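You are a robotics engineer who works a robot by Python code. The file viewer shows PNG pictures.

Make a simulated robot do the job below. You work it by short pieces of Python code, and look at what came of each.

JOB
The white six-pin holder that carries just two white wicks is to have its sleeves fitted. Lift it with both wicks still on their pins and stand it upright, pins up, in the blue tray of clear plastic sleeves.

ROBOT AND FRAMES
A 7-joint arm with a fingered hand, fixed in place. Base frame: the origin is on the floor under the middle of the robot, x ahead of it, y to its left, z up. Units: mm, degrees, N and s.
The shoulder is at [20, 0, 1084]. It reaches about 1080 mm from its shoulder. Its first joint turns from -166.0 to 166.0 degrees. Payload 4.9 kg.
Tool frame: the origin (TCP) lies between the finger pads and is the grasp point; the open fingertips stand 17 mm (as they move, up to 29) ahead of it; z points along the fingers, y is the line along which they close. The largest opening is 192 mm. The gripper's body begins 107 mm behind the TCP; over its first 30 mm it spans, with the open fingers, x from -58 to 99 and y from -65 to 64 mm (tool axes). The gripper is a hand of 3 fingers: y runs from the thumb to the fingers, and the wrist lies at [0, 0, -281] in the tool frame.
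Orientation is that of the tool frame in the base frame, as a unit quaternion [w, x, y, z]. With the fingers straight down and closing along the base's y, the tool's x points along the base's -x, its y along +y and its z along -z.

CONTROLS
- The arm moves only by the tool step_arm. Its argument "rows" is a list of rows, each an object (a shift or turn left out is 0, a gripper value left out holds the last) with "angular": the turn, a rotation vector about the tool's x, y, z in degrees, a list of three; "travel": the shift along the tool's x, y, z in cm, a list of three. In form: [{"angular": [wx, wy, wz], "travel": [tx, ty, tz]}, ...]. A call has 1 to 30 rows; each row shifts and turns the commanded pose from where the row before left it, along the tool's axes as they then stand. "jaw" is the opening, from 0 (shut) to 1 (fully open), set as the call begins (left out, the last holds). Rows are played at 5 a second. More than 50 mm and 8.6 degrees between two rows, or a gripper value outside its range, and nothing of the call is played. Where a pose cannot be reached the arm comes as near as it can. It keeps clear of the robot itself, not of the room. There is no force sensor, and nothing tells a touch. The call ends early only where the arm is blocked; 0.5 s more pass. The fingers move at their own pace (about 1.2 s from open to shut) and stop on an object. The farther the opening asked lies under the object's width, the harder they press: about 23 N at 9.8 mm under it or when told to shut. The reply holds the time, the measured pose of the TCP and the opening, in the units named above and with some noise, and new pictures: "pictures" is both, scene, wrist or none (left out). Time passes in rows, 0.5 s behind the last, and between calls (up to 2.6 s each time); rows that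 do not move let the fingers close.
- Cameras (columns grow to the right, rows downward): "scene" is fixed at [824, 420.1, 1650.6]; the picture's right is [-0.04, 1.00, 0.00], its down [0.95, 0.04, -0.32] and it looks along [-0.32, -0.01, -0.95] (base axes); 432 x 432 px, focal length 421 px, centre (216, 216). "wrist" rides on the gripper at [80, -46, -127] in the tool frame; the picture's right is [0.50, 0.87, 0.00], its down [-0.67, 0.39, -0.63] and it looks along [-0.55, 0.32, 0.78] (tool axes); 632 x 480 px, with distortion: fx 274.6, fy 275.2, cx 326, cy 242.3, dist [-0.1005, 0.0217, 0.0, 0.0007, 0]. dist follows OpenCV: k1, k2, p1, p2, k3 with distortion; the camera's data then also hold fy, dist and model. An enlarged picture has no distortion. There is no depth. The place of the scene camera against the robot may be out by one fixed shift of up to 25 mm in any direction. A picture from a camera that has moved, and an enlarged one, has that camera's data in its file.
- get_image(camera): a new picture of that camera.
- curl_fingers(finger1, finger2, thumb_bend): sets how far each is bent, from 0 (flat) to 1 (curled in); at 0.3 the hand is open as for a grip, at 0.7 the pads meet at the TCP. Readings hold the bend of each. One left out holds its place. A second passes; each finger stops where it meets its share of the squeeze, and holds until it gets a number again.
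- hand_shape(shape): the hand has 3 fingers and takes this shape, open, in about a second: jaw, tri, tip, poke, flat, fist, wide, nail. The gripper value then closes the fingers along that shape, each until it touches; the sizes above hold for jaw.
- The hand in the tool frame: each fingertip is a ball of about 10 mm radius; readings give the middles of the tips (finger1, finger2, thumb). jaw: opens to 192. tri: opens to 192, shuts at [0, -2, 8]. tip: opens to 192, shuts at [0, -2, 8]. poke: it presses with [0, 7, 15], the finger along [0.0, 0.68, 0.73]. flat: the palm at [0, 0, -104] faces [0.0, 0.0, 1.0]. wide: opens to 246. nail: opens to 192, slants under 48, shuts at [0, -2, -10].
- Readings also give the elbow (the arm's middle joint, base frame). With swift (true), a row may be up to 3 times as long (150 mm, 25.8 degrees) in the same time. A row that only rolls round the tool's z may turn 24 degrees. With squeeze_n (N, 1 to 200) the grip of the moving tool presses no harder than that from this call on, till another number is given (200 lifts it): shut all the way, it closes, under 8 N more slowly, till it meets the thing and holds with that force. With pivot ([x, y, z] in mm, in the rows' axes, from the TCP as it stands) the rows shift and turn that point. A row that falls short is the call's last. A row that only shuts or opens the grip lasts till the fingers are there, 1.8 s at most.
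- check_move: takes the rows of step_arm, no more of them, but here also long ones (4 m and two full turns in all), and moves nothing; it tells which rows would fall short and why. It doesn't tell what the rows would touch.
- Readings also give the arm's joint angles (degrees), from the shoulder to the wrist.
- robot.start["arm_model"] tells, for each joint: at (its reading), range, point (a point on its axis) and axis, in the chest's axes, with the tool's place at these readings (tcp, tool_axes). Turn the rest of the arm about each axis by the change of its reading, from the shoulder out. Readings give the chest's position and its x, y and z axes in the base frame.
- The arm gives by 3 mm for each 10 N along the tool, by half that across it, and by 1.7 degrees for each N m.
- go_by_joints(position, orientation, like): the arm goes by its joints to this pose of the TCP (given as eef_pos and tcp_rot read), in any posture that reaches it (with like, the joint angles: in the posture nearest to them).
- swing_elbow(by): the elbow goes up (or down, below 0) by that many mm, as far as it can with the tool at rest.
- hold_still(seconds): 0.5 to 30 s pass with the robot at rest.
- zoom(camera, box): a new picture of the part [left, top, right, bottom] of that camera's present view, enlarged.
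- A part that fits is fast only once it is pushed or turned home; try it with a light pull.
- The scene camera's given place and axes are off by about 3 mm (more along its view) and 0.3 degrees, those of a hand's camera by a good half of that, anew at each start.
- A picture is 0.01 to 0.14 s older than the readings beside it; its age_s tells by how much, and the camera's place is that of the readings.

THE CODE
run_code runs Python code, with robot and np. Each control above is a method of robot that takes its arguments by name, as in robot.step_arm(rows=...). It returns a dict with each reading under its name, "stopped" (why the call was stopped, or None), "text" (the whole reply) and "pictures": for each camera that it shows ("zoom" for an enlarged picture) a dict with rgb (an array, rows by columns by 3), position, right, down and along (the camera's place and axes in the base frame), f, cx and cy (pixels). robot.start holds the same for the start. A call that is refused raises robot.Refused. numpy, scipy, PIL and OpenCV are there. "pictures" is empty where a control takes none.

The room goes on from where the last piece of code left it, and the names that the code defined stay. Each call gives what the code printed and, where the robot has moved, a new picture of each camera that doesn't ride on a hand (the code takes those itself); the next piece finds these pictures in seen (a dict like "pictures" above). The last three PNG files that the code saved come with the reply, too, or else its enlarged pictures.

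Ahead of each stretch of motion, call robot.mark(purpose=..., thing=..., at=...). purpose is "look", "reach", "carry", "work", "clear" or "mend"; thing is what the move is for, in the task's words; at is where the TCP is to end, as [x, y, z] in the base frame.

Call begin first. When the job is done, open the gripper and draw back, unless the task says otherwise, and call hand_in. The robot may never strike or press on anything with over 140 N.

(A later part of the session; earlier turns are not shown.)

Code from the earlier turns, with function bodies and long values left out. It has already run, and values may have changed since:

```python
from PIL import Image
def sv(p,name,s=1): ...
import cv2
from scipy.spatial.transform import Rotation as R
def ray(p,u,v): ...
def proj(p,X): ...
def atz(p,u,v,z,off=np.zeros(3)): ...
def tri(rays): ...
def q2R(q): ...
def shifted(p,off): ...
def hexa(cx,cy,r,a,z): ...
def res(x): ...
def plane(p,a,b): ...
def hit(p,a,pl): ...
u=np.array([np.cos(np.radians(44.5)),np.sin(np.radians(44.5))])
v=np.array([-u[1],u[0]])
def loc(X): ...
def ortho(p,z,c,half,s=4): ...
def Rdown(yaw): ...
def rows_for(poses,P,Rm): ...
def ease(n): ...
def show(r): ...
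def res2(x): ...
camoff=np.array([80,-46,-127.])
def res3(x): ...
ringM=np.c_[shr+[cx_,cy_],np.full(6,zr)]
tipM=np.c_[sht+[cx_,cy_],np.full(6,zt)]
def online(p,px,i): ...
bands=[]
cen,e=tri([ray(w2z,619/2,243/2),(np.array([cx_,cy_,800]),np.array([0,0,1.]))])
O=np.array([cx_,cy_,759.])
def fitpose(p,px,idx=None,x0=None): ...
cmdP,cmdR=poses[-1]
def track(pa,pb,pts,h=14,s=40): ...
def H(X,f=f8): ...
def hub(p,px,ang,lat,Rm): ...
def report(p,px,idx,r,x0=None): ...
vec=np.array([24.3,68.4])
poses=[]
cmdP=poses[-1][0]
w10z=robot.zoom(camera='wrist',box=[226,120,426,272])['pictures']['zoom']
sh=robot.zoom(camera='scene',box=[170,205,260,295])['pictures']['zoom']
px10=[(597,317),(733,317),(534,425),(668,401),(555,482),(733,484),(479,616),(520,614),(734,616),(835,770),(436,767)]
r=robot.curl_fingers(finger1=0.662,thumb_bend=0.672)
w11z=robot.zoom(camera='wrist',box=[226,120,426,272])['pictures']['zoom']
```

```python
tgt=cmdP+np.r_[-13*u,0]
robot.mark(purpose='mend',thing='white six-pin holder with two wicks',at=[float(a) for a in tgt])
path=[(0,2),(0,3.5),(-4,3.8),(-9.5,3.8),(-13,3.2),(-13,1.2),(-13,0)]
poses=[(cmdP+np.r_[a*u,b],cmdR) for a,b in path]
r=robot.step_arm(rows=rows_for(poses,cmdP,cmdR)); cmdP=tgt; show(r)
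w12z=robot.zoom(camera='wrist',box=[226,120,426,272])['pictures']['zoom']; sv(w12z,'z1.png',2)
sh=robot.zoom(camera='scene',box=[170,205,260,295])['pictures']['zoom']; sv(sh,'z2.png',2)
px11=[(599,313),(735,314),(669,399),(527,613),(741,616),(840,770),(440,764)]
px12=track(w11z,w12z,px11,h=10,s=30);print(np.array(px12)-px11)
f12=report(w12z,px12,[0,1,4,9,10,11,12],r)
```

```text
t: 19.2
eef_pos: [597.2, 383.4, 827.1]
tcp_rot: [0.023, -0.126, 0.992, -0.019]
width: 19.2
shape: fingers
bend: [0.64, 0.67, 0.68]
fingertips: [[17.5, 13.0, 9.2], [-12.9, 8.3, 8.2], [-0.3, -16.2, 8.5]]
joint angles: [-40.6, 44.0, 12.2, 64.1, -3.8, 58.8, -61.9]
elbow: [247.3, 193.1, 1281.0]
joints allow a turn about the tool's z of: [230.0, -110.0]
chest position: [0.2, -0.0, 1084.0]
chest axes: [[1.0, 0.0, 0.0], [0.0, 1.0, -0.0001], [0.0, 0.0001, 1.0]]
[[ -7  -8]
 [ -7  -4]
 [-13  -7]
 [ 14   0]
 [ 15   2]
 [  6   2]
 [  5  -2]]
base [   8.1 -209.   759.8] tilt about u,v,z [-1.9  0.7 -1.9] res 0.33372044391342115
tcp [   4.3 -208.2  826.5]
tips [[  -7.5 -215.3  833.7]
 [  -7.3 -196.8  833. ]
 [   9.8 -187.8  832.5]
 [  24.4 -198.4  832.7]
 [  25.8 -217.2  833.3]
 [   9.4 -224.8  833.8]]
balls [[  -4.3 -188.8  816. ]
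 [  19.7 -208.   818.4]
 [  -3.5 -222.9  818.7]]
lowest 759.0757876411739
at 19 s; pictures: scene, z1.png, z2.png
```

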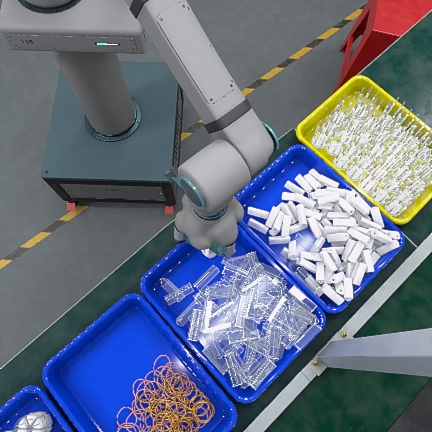

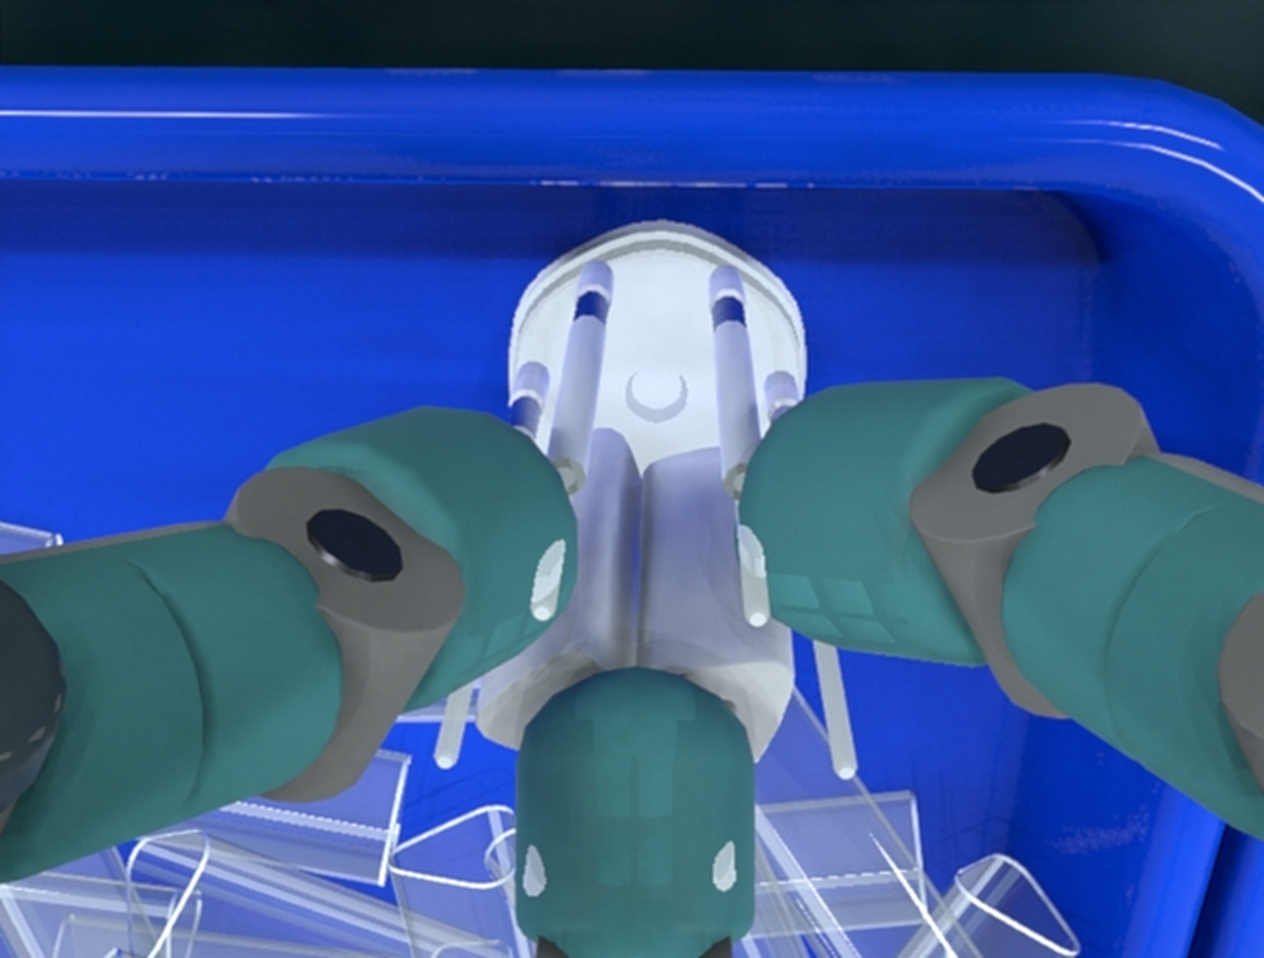

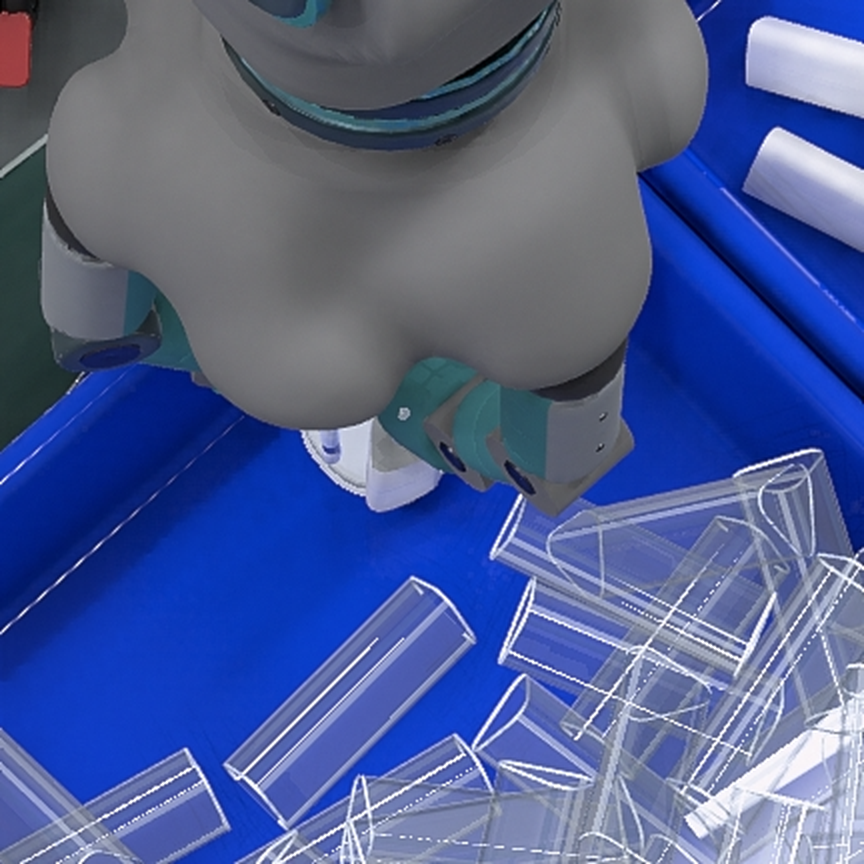

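```python
r=robot.curl_fingers(finger2=0.61); show(r)
w13z=robot.zoom(camera='wrist',box=[226,120,426,272])['pictures']['zoom']; sv(w13z,'z1.png',2)
sh=robot.zoom(camera='scene',box=[170,205,260,295])['pictures']['zoom']; sv(sh,'z2.png',2)
```

```text
t: 20.2
eef_pos: [597.9, 384.5, 825.6]
tcp_rot: [0.022, -0.126, 0.992, -0.019]
width: 20.2
shape: fingers
bend: [0.64, 0.68, 0.67]
fingertips: [[17.5, 12.5, 8.4], [-14.8, 11.4, 5.5], [0.1, -17.8, 8.7]]
joint angles: [-40.6, 44.2, 12.2, 64.0, -3.8, 58.8, -62.0]
elbow: [247.5, 194.8, 1283.4]
chest position: [0.3, -0.0, 1084.0]
chest axes: [[1.0, 0.0, -0.0001], [0.0, 1.0, -0.0001], [0.0001, 0.0001, 1.0]]
at 20 s; pictures: scene, z1.png, z2.png
```

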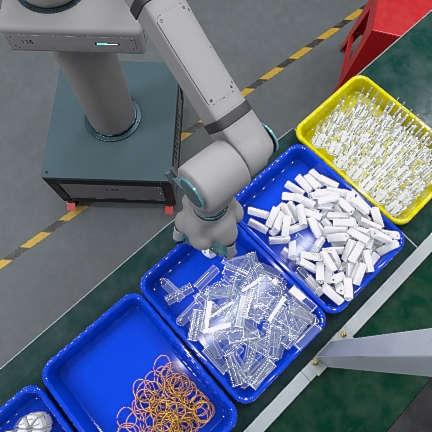

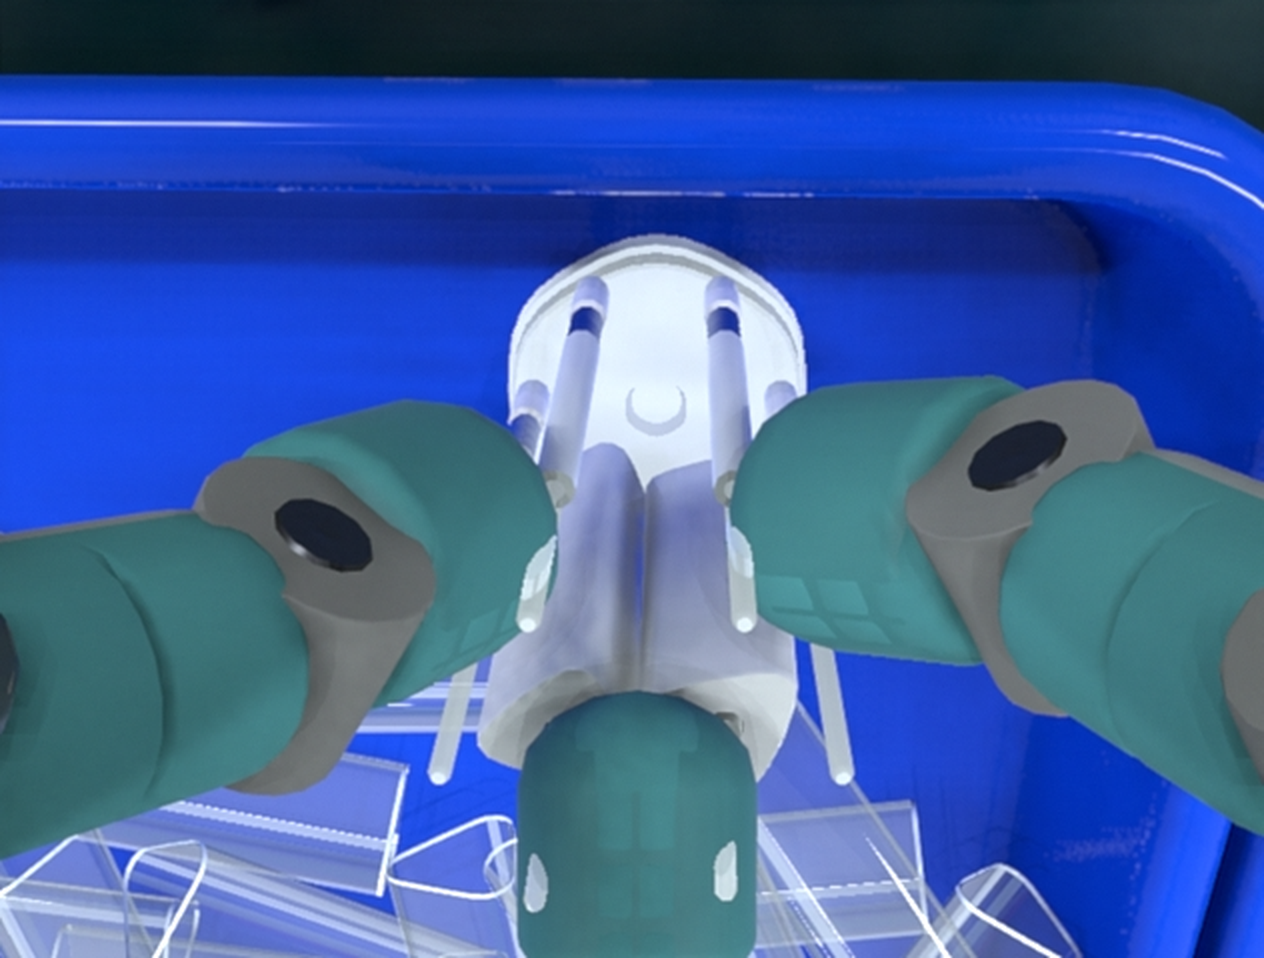

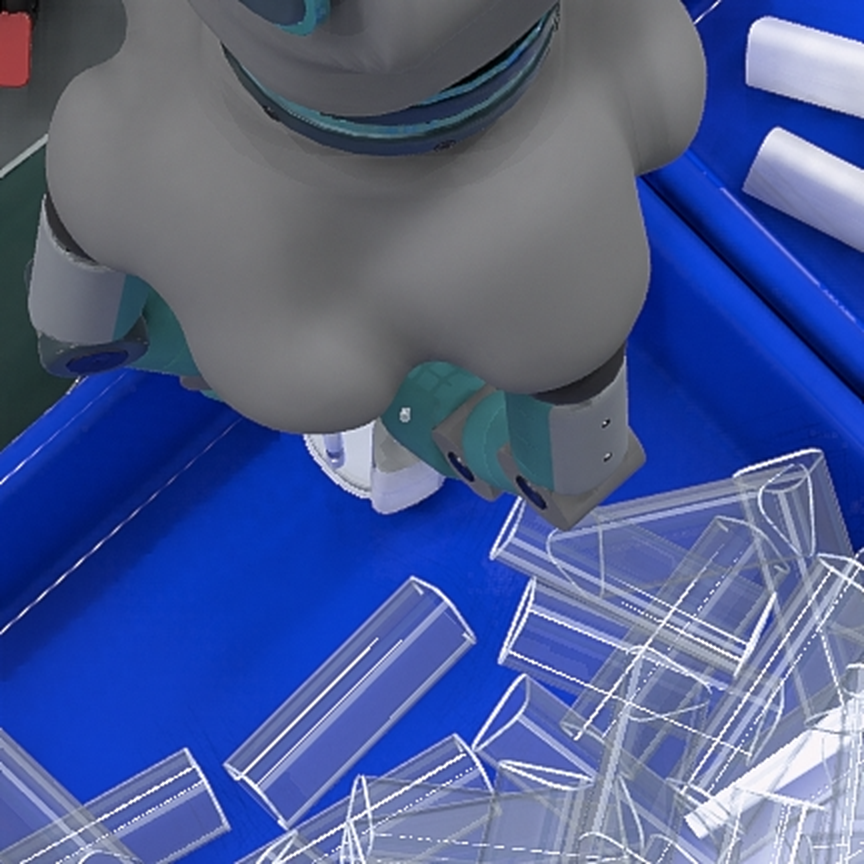

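```python
w14z=robot.zoom(camera='wrist',box=[226,140,426,292])['pictures']['zoom']; sv(w14z,'z1.png',2)
sh=robot.zoom(camera='scene',box=[190,225,250,285])['pictures']['zoom']; sv(sh,'z2.png',2)
px13=[(585,321),(723,321),(655,407),(527,624),(744,624),(843,776),(439,777)]
f13=report(w13z,px13,[0,1,4,9,10,11,12],r)
print(robot.step_arm.__doc__, robot.curl_fingers.__doc__)
```

```text
base [   7.6 -210.9  759.3] tilt about u,v,z [-1.5 -0.1  0.3] res 0.49527962144981075
tcp [   2.8 -210.1  824.7]
tips [[  -8.8 -218.2  832.9]
 [  -9.3 -199.8  832.4]
 [   7.5 -190.1  832.1]
 [  22.5 -200.2  832.4]
 [  24.6 -219.   833. ]
 [   8.5 -227.1  833.1]]
balls [[  -6.  -191.1  815. ]
 [  21.4 -208.   819.2]
 [  -6.1 -226.   816.8]]
lowest 758.7267430496047
None None
at 20 s; pictures: z1.png, z2.png
```

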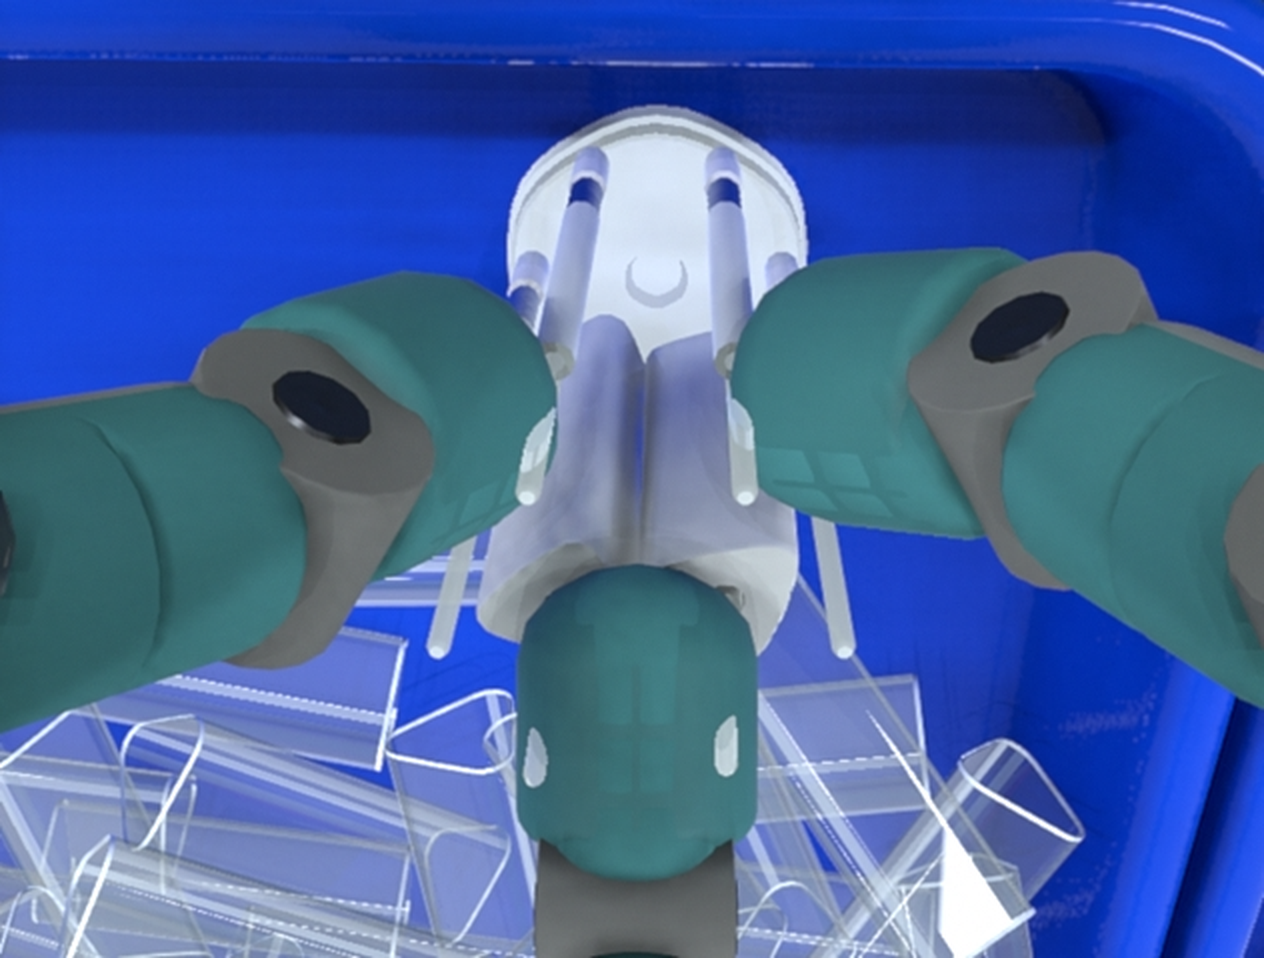

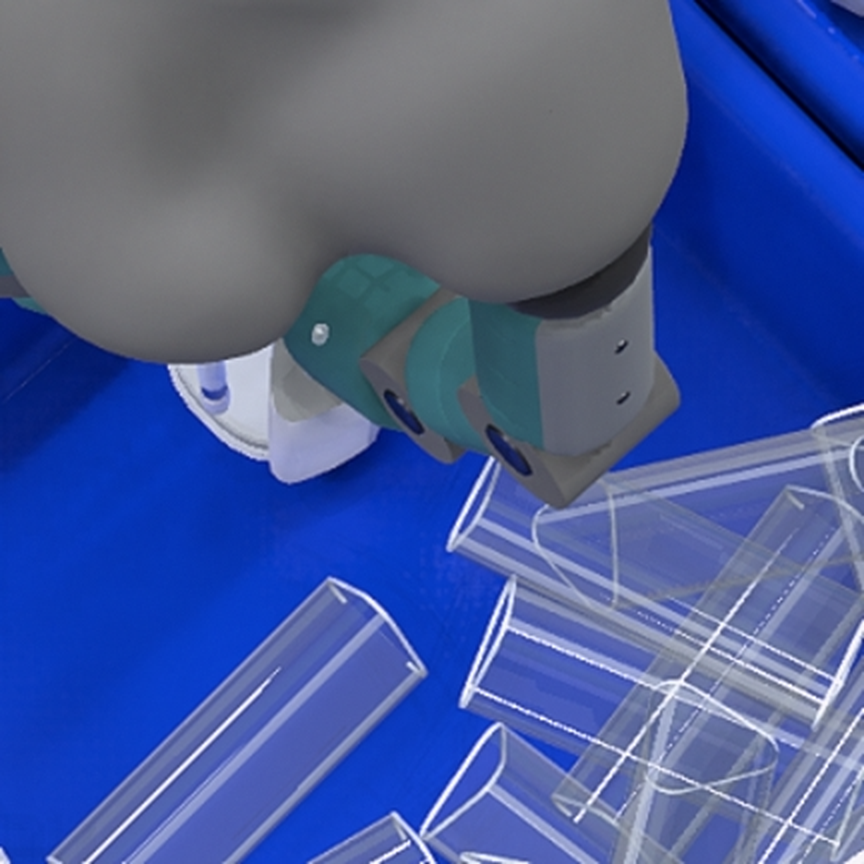

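```python
r=robot.step_arm(rows=[{'travel':[0,0,0],'angular':[0,0,0]}],squeeze_n=18); print(r['bend'],r['fingertips'],r['width'])
w15z=robot.zoom(camera='wrist',box=[226,120,426,272])['pictures']['zoom']; sv(w15z,'z1.png',2)
```

```text
[0.65, 0.66, 0.67] [[18.5, 12.8, 8.1], [-19.2, 11.3, 3.5], [0.5, -17.9, 7.8]] 20.6
at 21 s; pictures: scene, z1.png
```

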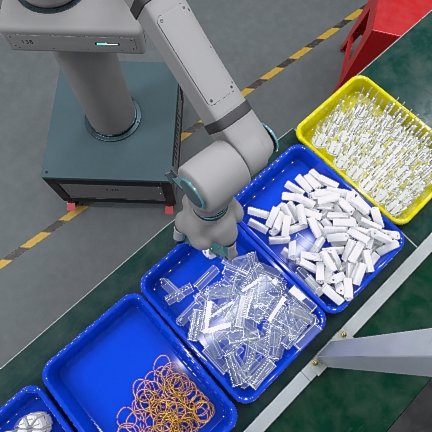

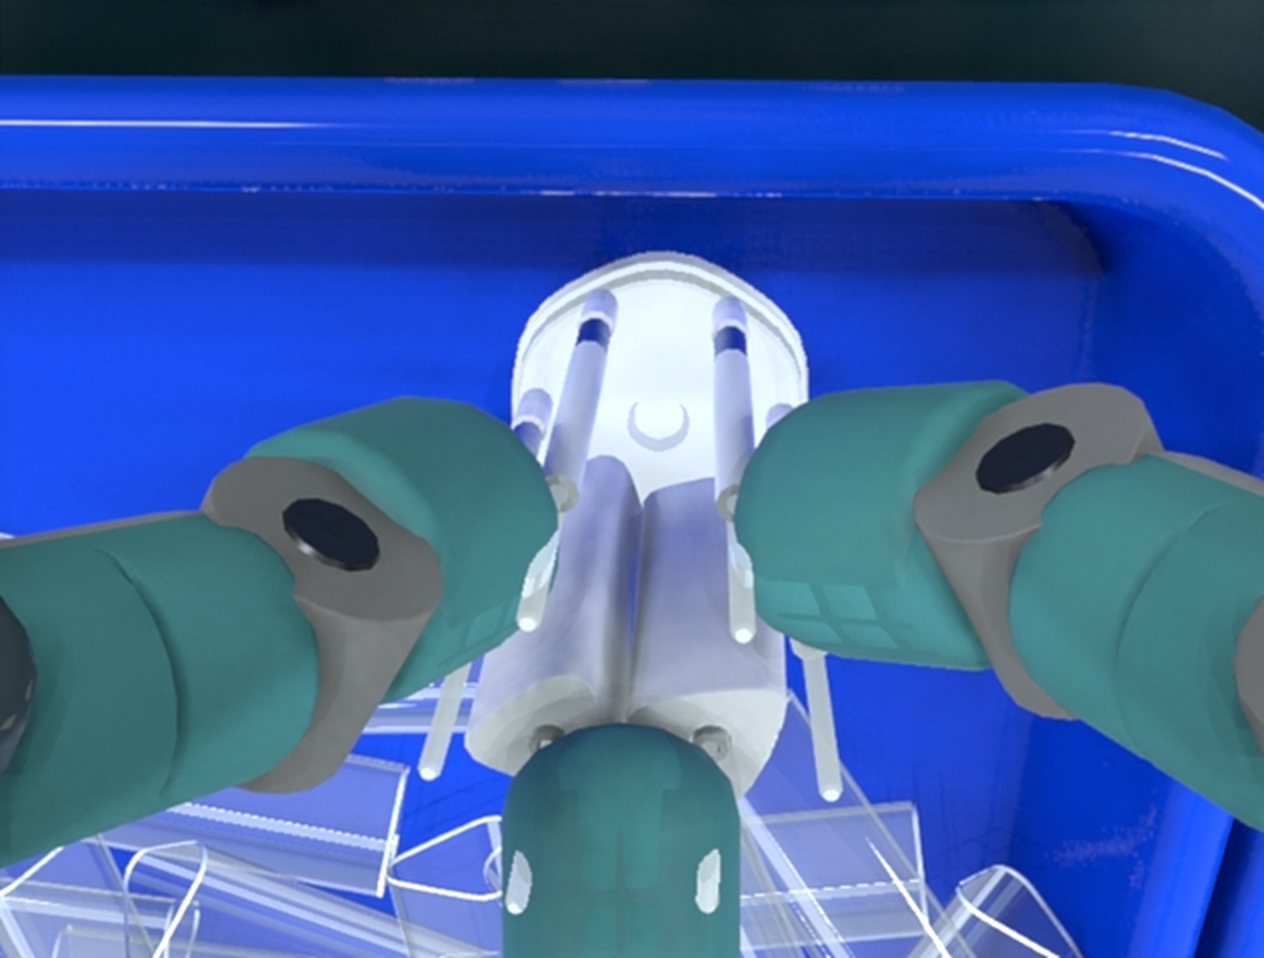

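```python
px15=[(594,331),(731,340),(658,424),(562,494),(527,623),(743,634),(831,794),(429,772)]
f15=report(w15z,px15,[0,1,4,5,9,10,11,12],r)
w16z=robot.zoom(camera='wrist',box=[226,140,426,292])['pictures']['zoom']; sv(w16z,'z1.png',2)
sh=robot.zoom(camera='scene',box=[190,225,250,285])['pictures']['zoom']; sv(sh,'z2.png',2)
```

```text
base [   9.9 -210.4  759.1] tilt about u,v,z [-0.5 -1.3 -3. ] res 1.8241592053421982
tcp [   3.  -210.   824.5]
tips [[  -8.5 -218.1  832.2]
 [  -7.9 -199.7  832. ]
 [   9.3 -191.   832.3]
 [  23.8 -201.8  832.7]
 [  24.8 -220.7  832.9]
 [   8.3 -228.   832.6]]
balls [[  -6.6 -190.2  815.1]
 [  25.3 -210.   821.2]
 [  -6.3 -225.7  817.5]]
lowest 758.6048679673252
at 21 s; pictures: z1.png, z2.png
```

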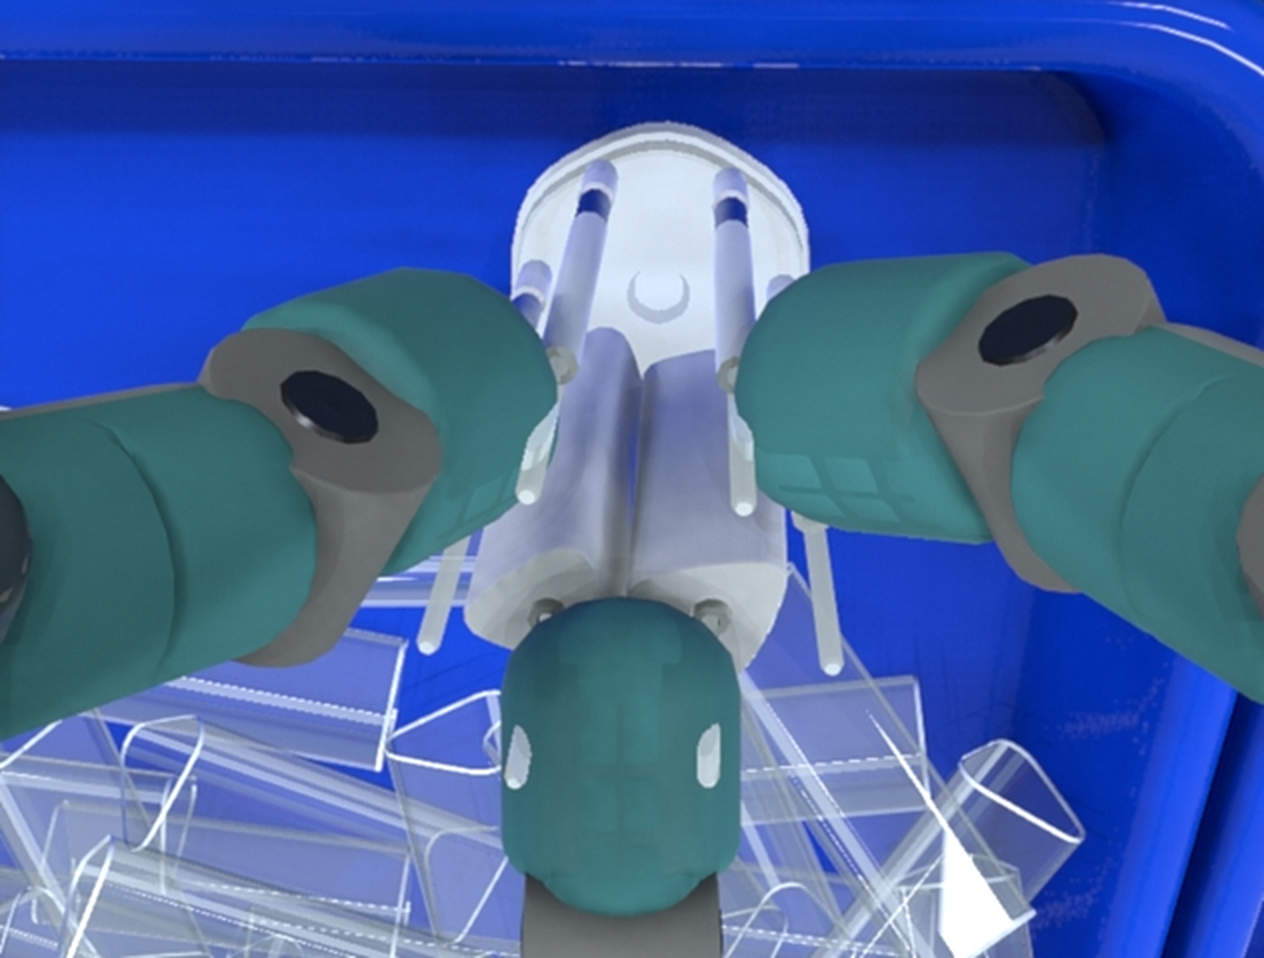

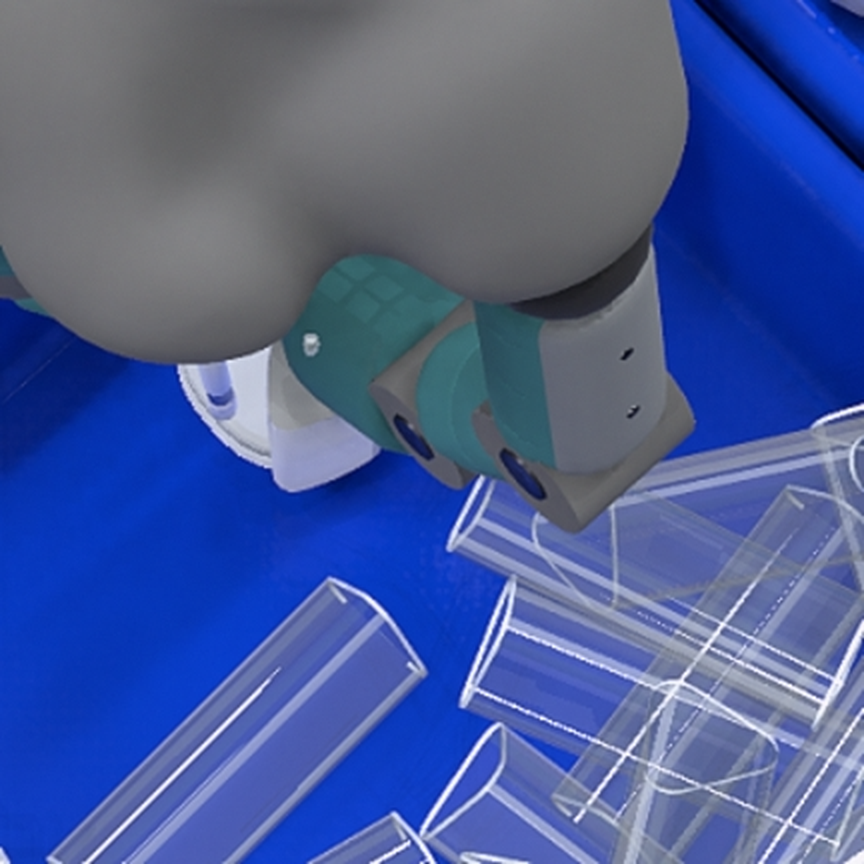

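```python
r=robot.curl_fingers(finger1=0.68,thumb_bend=0.688); print(r['bend'],r['fingertips'],r['width'])
w17z=robot.zoom(camera='wrist',box=[226,140,426,292])['pictures']['zoom']; sv(w17z,'z1.png',2)
```

```text
[0.67, 0.61, 0.66] [[13.0, 12.6, 7.4], [-26.8, 15.8, 7.0], [0.2, -16.8, 6.8]] 18.1
at 22 s; pictures: scene, z1.png
```

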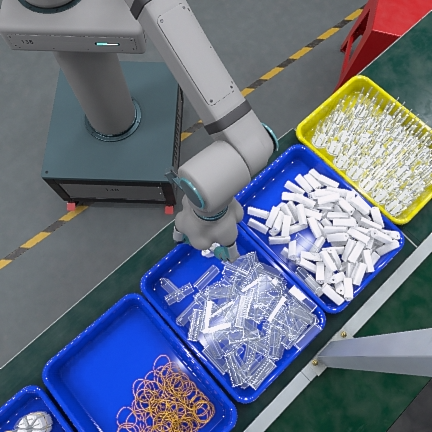

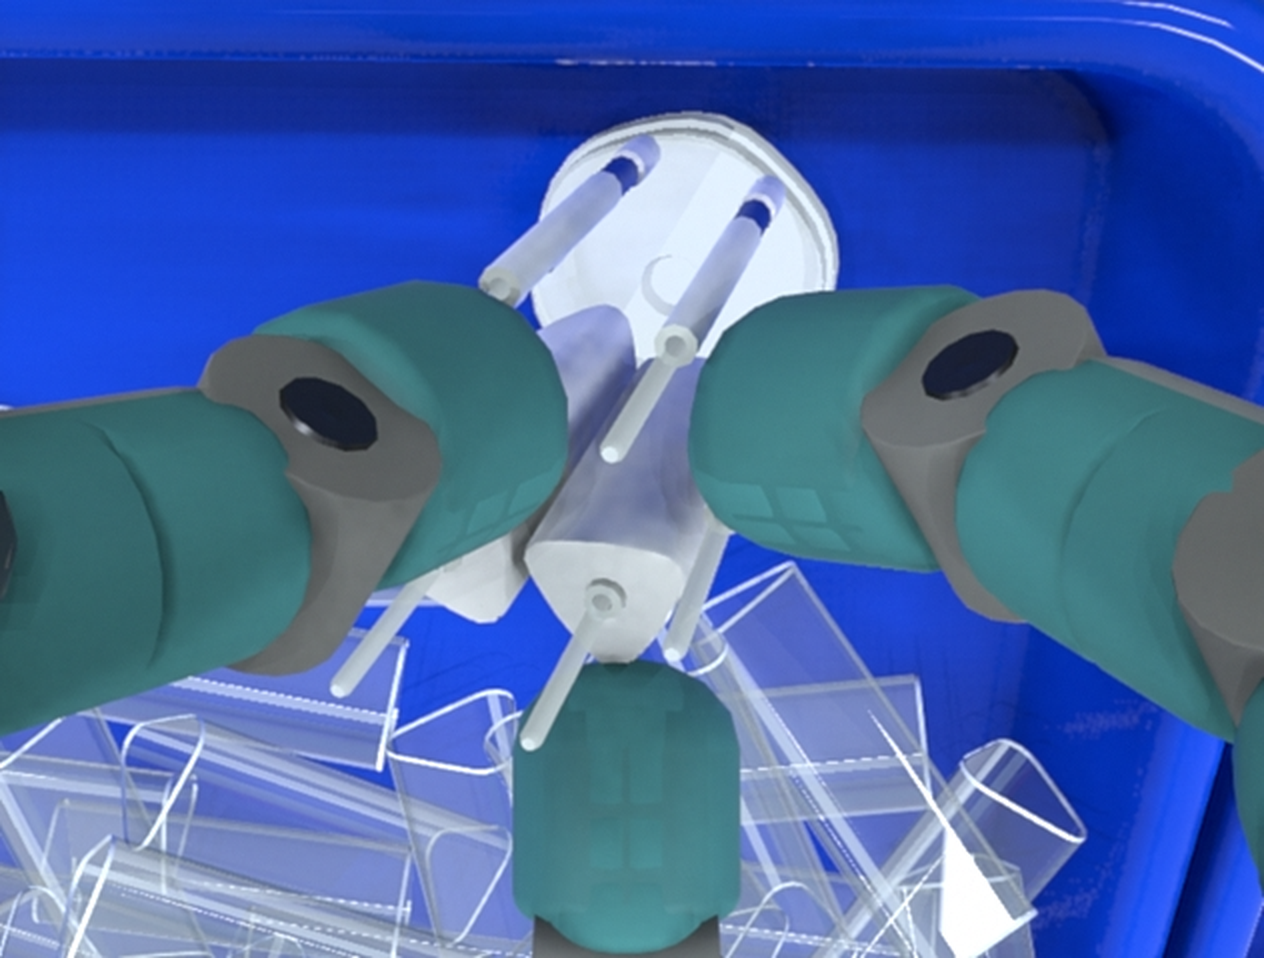

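```python
M=np.array(bands+[cen]+list(ringM)+list(tipM))   # 0-3 bands A,B,C,F; 4 centre; 5-10 rings; 11-16 tips
px17=[(623,173),(757,213),(500,287),(675,346),(604,601),(611,453),(675,653),(529,743),(341,688)]
f17=report(w17z,px17,[0,1,5,6,8,12,13,14,15],r)
print('rings',np.array([loc(a) for a in H(ringM,f17)]))
w18z=robot.zoom(camera='wrist',box=[226,140,426,292])['pictures']['zoom']
im=cv2.resize(np.asarray(w18z['rgb']).astype(np.uint8),None,fx=2,fy=2,interpolation=cv2.INTER_CUBIC)
for a,b in zip(proj(w17z,H(ringM,f17)),proj(w17z,H(tipM,f17))): cv2.line(im,tuple((a*2).astype(int)),tuple((b*2).astype(int)),(255,0,0),1)
Image.fromarray(im).save('z1.png')
sh=robot.zoom(camera='scene',box=[180,220,250,290])['pictures']['zoom']; sv(sh,'z2.png',2)
```

```text
base [   6.8 -208.   762.6] tilt about u,v,z [ 12.6  -4.7 -12.4] res 1.061029766190984
tcp [   3.  -210.   824.2]
tips [[ -18.5 -228.4  831. ]
 [ -15.1 -210.8  835.2]
 [   3.2 -205.4  838.3]
 [  15.7 -218.3  836.8]
 [  13.8 -236.7  832.7]
 [  -3.6 -240.8  830. ]]
balls [[  -1.9 -193.1  815.7]
 [  34.1 -210.1  817.5]
 [  -5.5 -224.8  818.1]]
lowest 757.9945861475954
rings [[ -15.  -223.1  807.6]
 [ -11.7 -206.3  811.6]
 [   5.4 -201.2  814.5]
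 [  17.6 -213.4  813.2]
 [  15.3 -230.5  809.3]
 [  -1.2 -234.8  806.6]]
at 22 s; pictures: z1.png, z2.png
```

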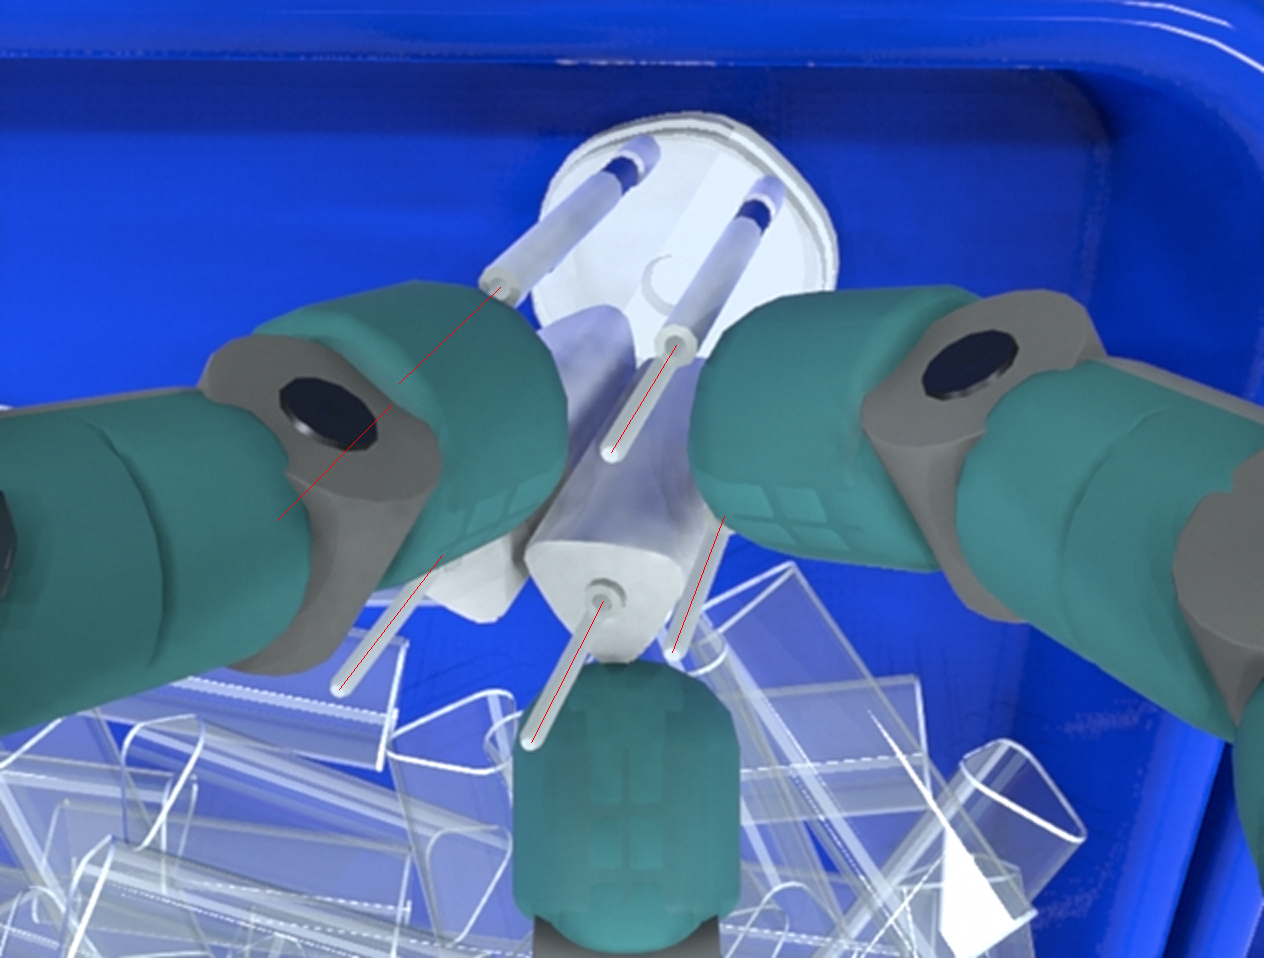

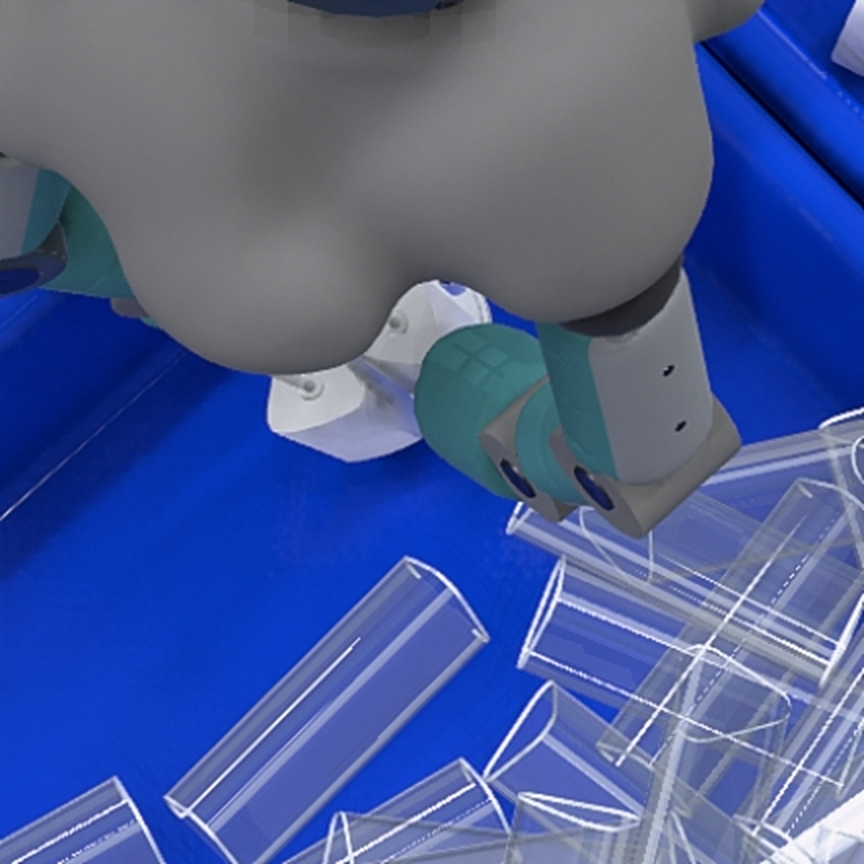

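```python
r=robot.curl_fingers(finger1=0.6); print(r['bend'],r['fingertips'],r['width'])
w19z=robot.zoom(camera='wrist',box=[226,140,426,292])['pictures']['zoom']; sv(w19z,'z1.png',2)
sh=robot.zoom(camera='scene',box=[180,220,250,290])['pictures']['zoom']; sv(sh,'z2.png',2)
```

```text
[0.6, 0.62, 0.68] [[29.3, 17.3, 7.6], [-26.4, 15.1, 7.0], [-0.5, -14.3, 8.0]] 27.9
at 23 s; pictures: scene, z1.png, z2.png
```

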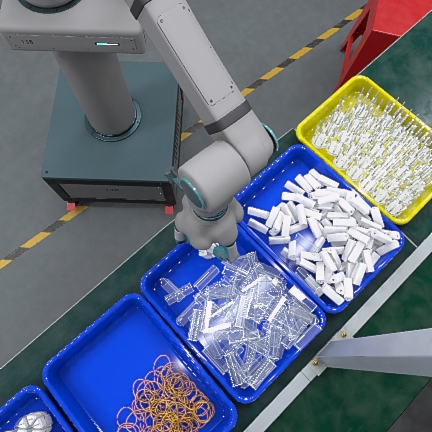

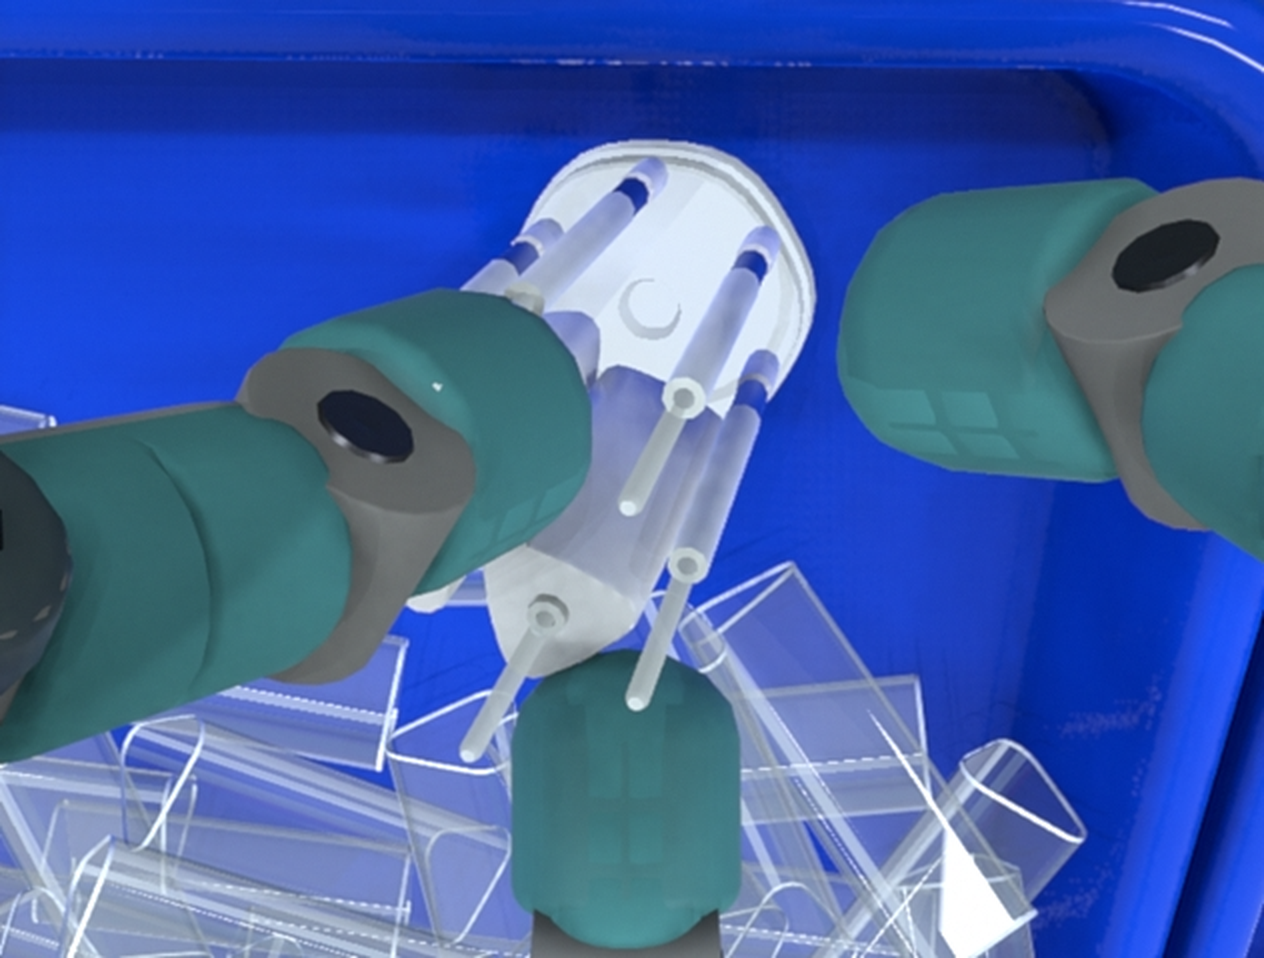

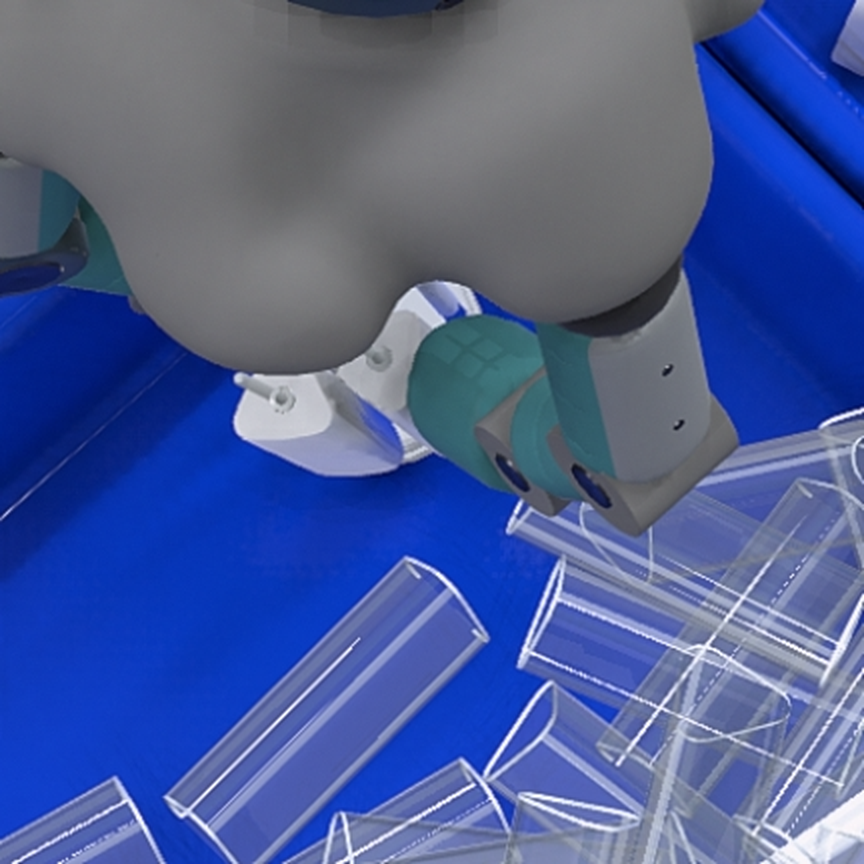

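```python
px19=[(634,192),(751,264),(752,394),(520,256),(649,308),(684,398),(687,566),(546,616),(628,507),(637,703),(469,753)]
f19=report(w19z,px19,[0,1,2,3,4,6,7,8,12,13,14],r)
print('rings',np.array([loc(a) for a in H(ringM,f19)]))
def seg_dist(a0,a1,b0,b1):
    s=np.linspace(0,1,101)[:,None]
    A=a0+(a1-a0)*s;B=b0+(b1-b0)*s
    d=np.linalg.norm(A[:,None]-B[None],axis=2);i,j=np.unravel_index(d.argmin(),d.shape);return round(d.min(),1),i/100,j/100
t19=w19z['position']-cmdR@camoff
ball=cmdR@np.array(r['fingertips'][2])+t19
for lat in (9,10.5,12):
    hb=hub(w19z,(365,426),-90,lat,cmdR); print(lat,hb)
    j=cmdR@np.array([0,-hb[0],hb[1]])+t19
    print([seg_dist(ball,j,H(ringM,f19)[i],H(tipM,f19)[i]) for i in (0,5,4,1)])
Rh=R.from_rotvec(f19.x[3:],degrees=True).as_matrix()
inH=lambda X:loc(Rh.T@(X-f19.x[:3])+O)-loc(O)*[1,1,0]
print('ball in holder frame',inH(ball),'joint',inH(j))
```

```text
base [  10.9 -210.3  764.8] tilt about u,v,z [ 12.5  -4.5 -26.7] res 1.1282203525428827
tcp [   3.9 -209.4  826.5]
tips [[ -16.9 -225.   833.7]
 [  -9.1 -208.7  837.9]
 [  10.  -208.   840.5]
 [  18.9 -223.6  838.6]
 [  12.5 -240.9  834.4]
 [  -5.4 -240.6  832.2]]
balls [[ -12.7 -180.3  817. ]
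 [  34.4 -210.   819.8]
 [  -2.7 -222.5  819.2]]
lowest 760.2352606716169
rings [[ -12.8 -220.3  810.3]
 [  -5.3 -204.9  814.3]
 [  12.5 -204.1  816.7]
 [  21.3 -218.9  815. ]
 [  14.9 -234.9  811. ]
 [  -2.3 -235.   808.8]]
9 [ 29.  -13.9]
[(np.float64(10.2), np.float64(0.68), np.float64(1.0)), (np.float64(11.0), np.float64(0.74), np.float64(1.0)), (np.float64(22.0), np.float64(0.0), np.float64(0.27)), (np.float64(17.0), np.float64(0.0), np.float64(0.29))]
10.5 [ 29.3 -16.3]
[(np.float64(10.2), np.float64(0.62), np.float64(1.0)), (np.float64(11.5), np.float64(0.68), np.float64(1.0)), (np.float64(22.0), np.float64(0.0), np.float64(0.27)), (np.float64(17.0), np.float64(0.0), np.float64(0.29))]
12 [ 29.7 -18.7]
[(np.float64(10.3), np.float64(0.58), np.float64(1.0)), (np.float64(12.0), np.float64(0.62), np.float64(1.0)), (np.float64(22.0), np.float64(0.0), np.float64(0.27)), (np.float64(17.0), np.float64(0.0), np.float64(0.29))]
ball in holder frame [ -5.2  -4.2 816. ] joint [ -6.7 -11.7 845.8]
at 23 s; pictures: none, as the robot has not moved
```

```python
tgt=cmdP+np.r_[13.5*u+14.5*v,7.]
robot.mark(purpose='mend',thing='white six-pin holder with two wicks',at=[float(a) for a in tgt])
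poses=[(cmdP+(tgt-cmdP)*s,cmdR) for s in ease(6)]
r=robot.step_arm(rows=rows_for(poses,cmdP,cmdR)); cmdP=tgt; show(r)
w20z=robot.zoom(camera='wrist',box=[226,120,426,272])['pictures']['zoom']; sv(w20z,'z1.png',2)
sh=robot.zoom(camera='scene',box=[180,220,250,290])['pictures']['zoom']; sv(sh,'z2.png',2)
```

```text
t: 24.8
eef_pos: [597.3, 404.9, 830.6]
tcp_rot: [0.022, -0.126, 0.992, -0.021]
width: 27.9
shape: fingers
bend: [0.6, 0.62, 0.68]
fingertips: [[29.3, 17.3, 7.6], [-26.4, 15.1, 7.0], [-0.5, -14.3, 8.0]]
joint angles: [-41.9, 46.4, 11.0, 61.0, -3.8, 60.9, -60.8]
elbow: [247.6, 202.2, 1274.4]
joints allow a turn about the tool's z of: [230.0, -110.0]
chest position: [0.3, -0.0, 1084.0]
chest axes: [[1.0, 0.0, -0.0001], [0.0, 1.0, -0.0001], [0.0001, 0.0001, 1.0]]
at 25 s; pictures: scene, z1.png, z2.png
```

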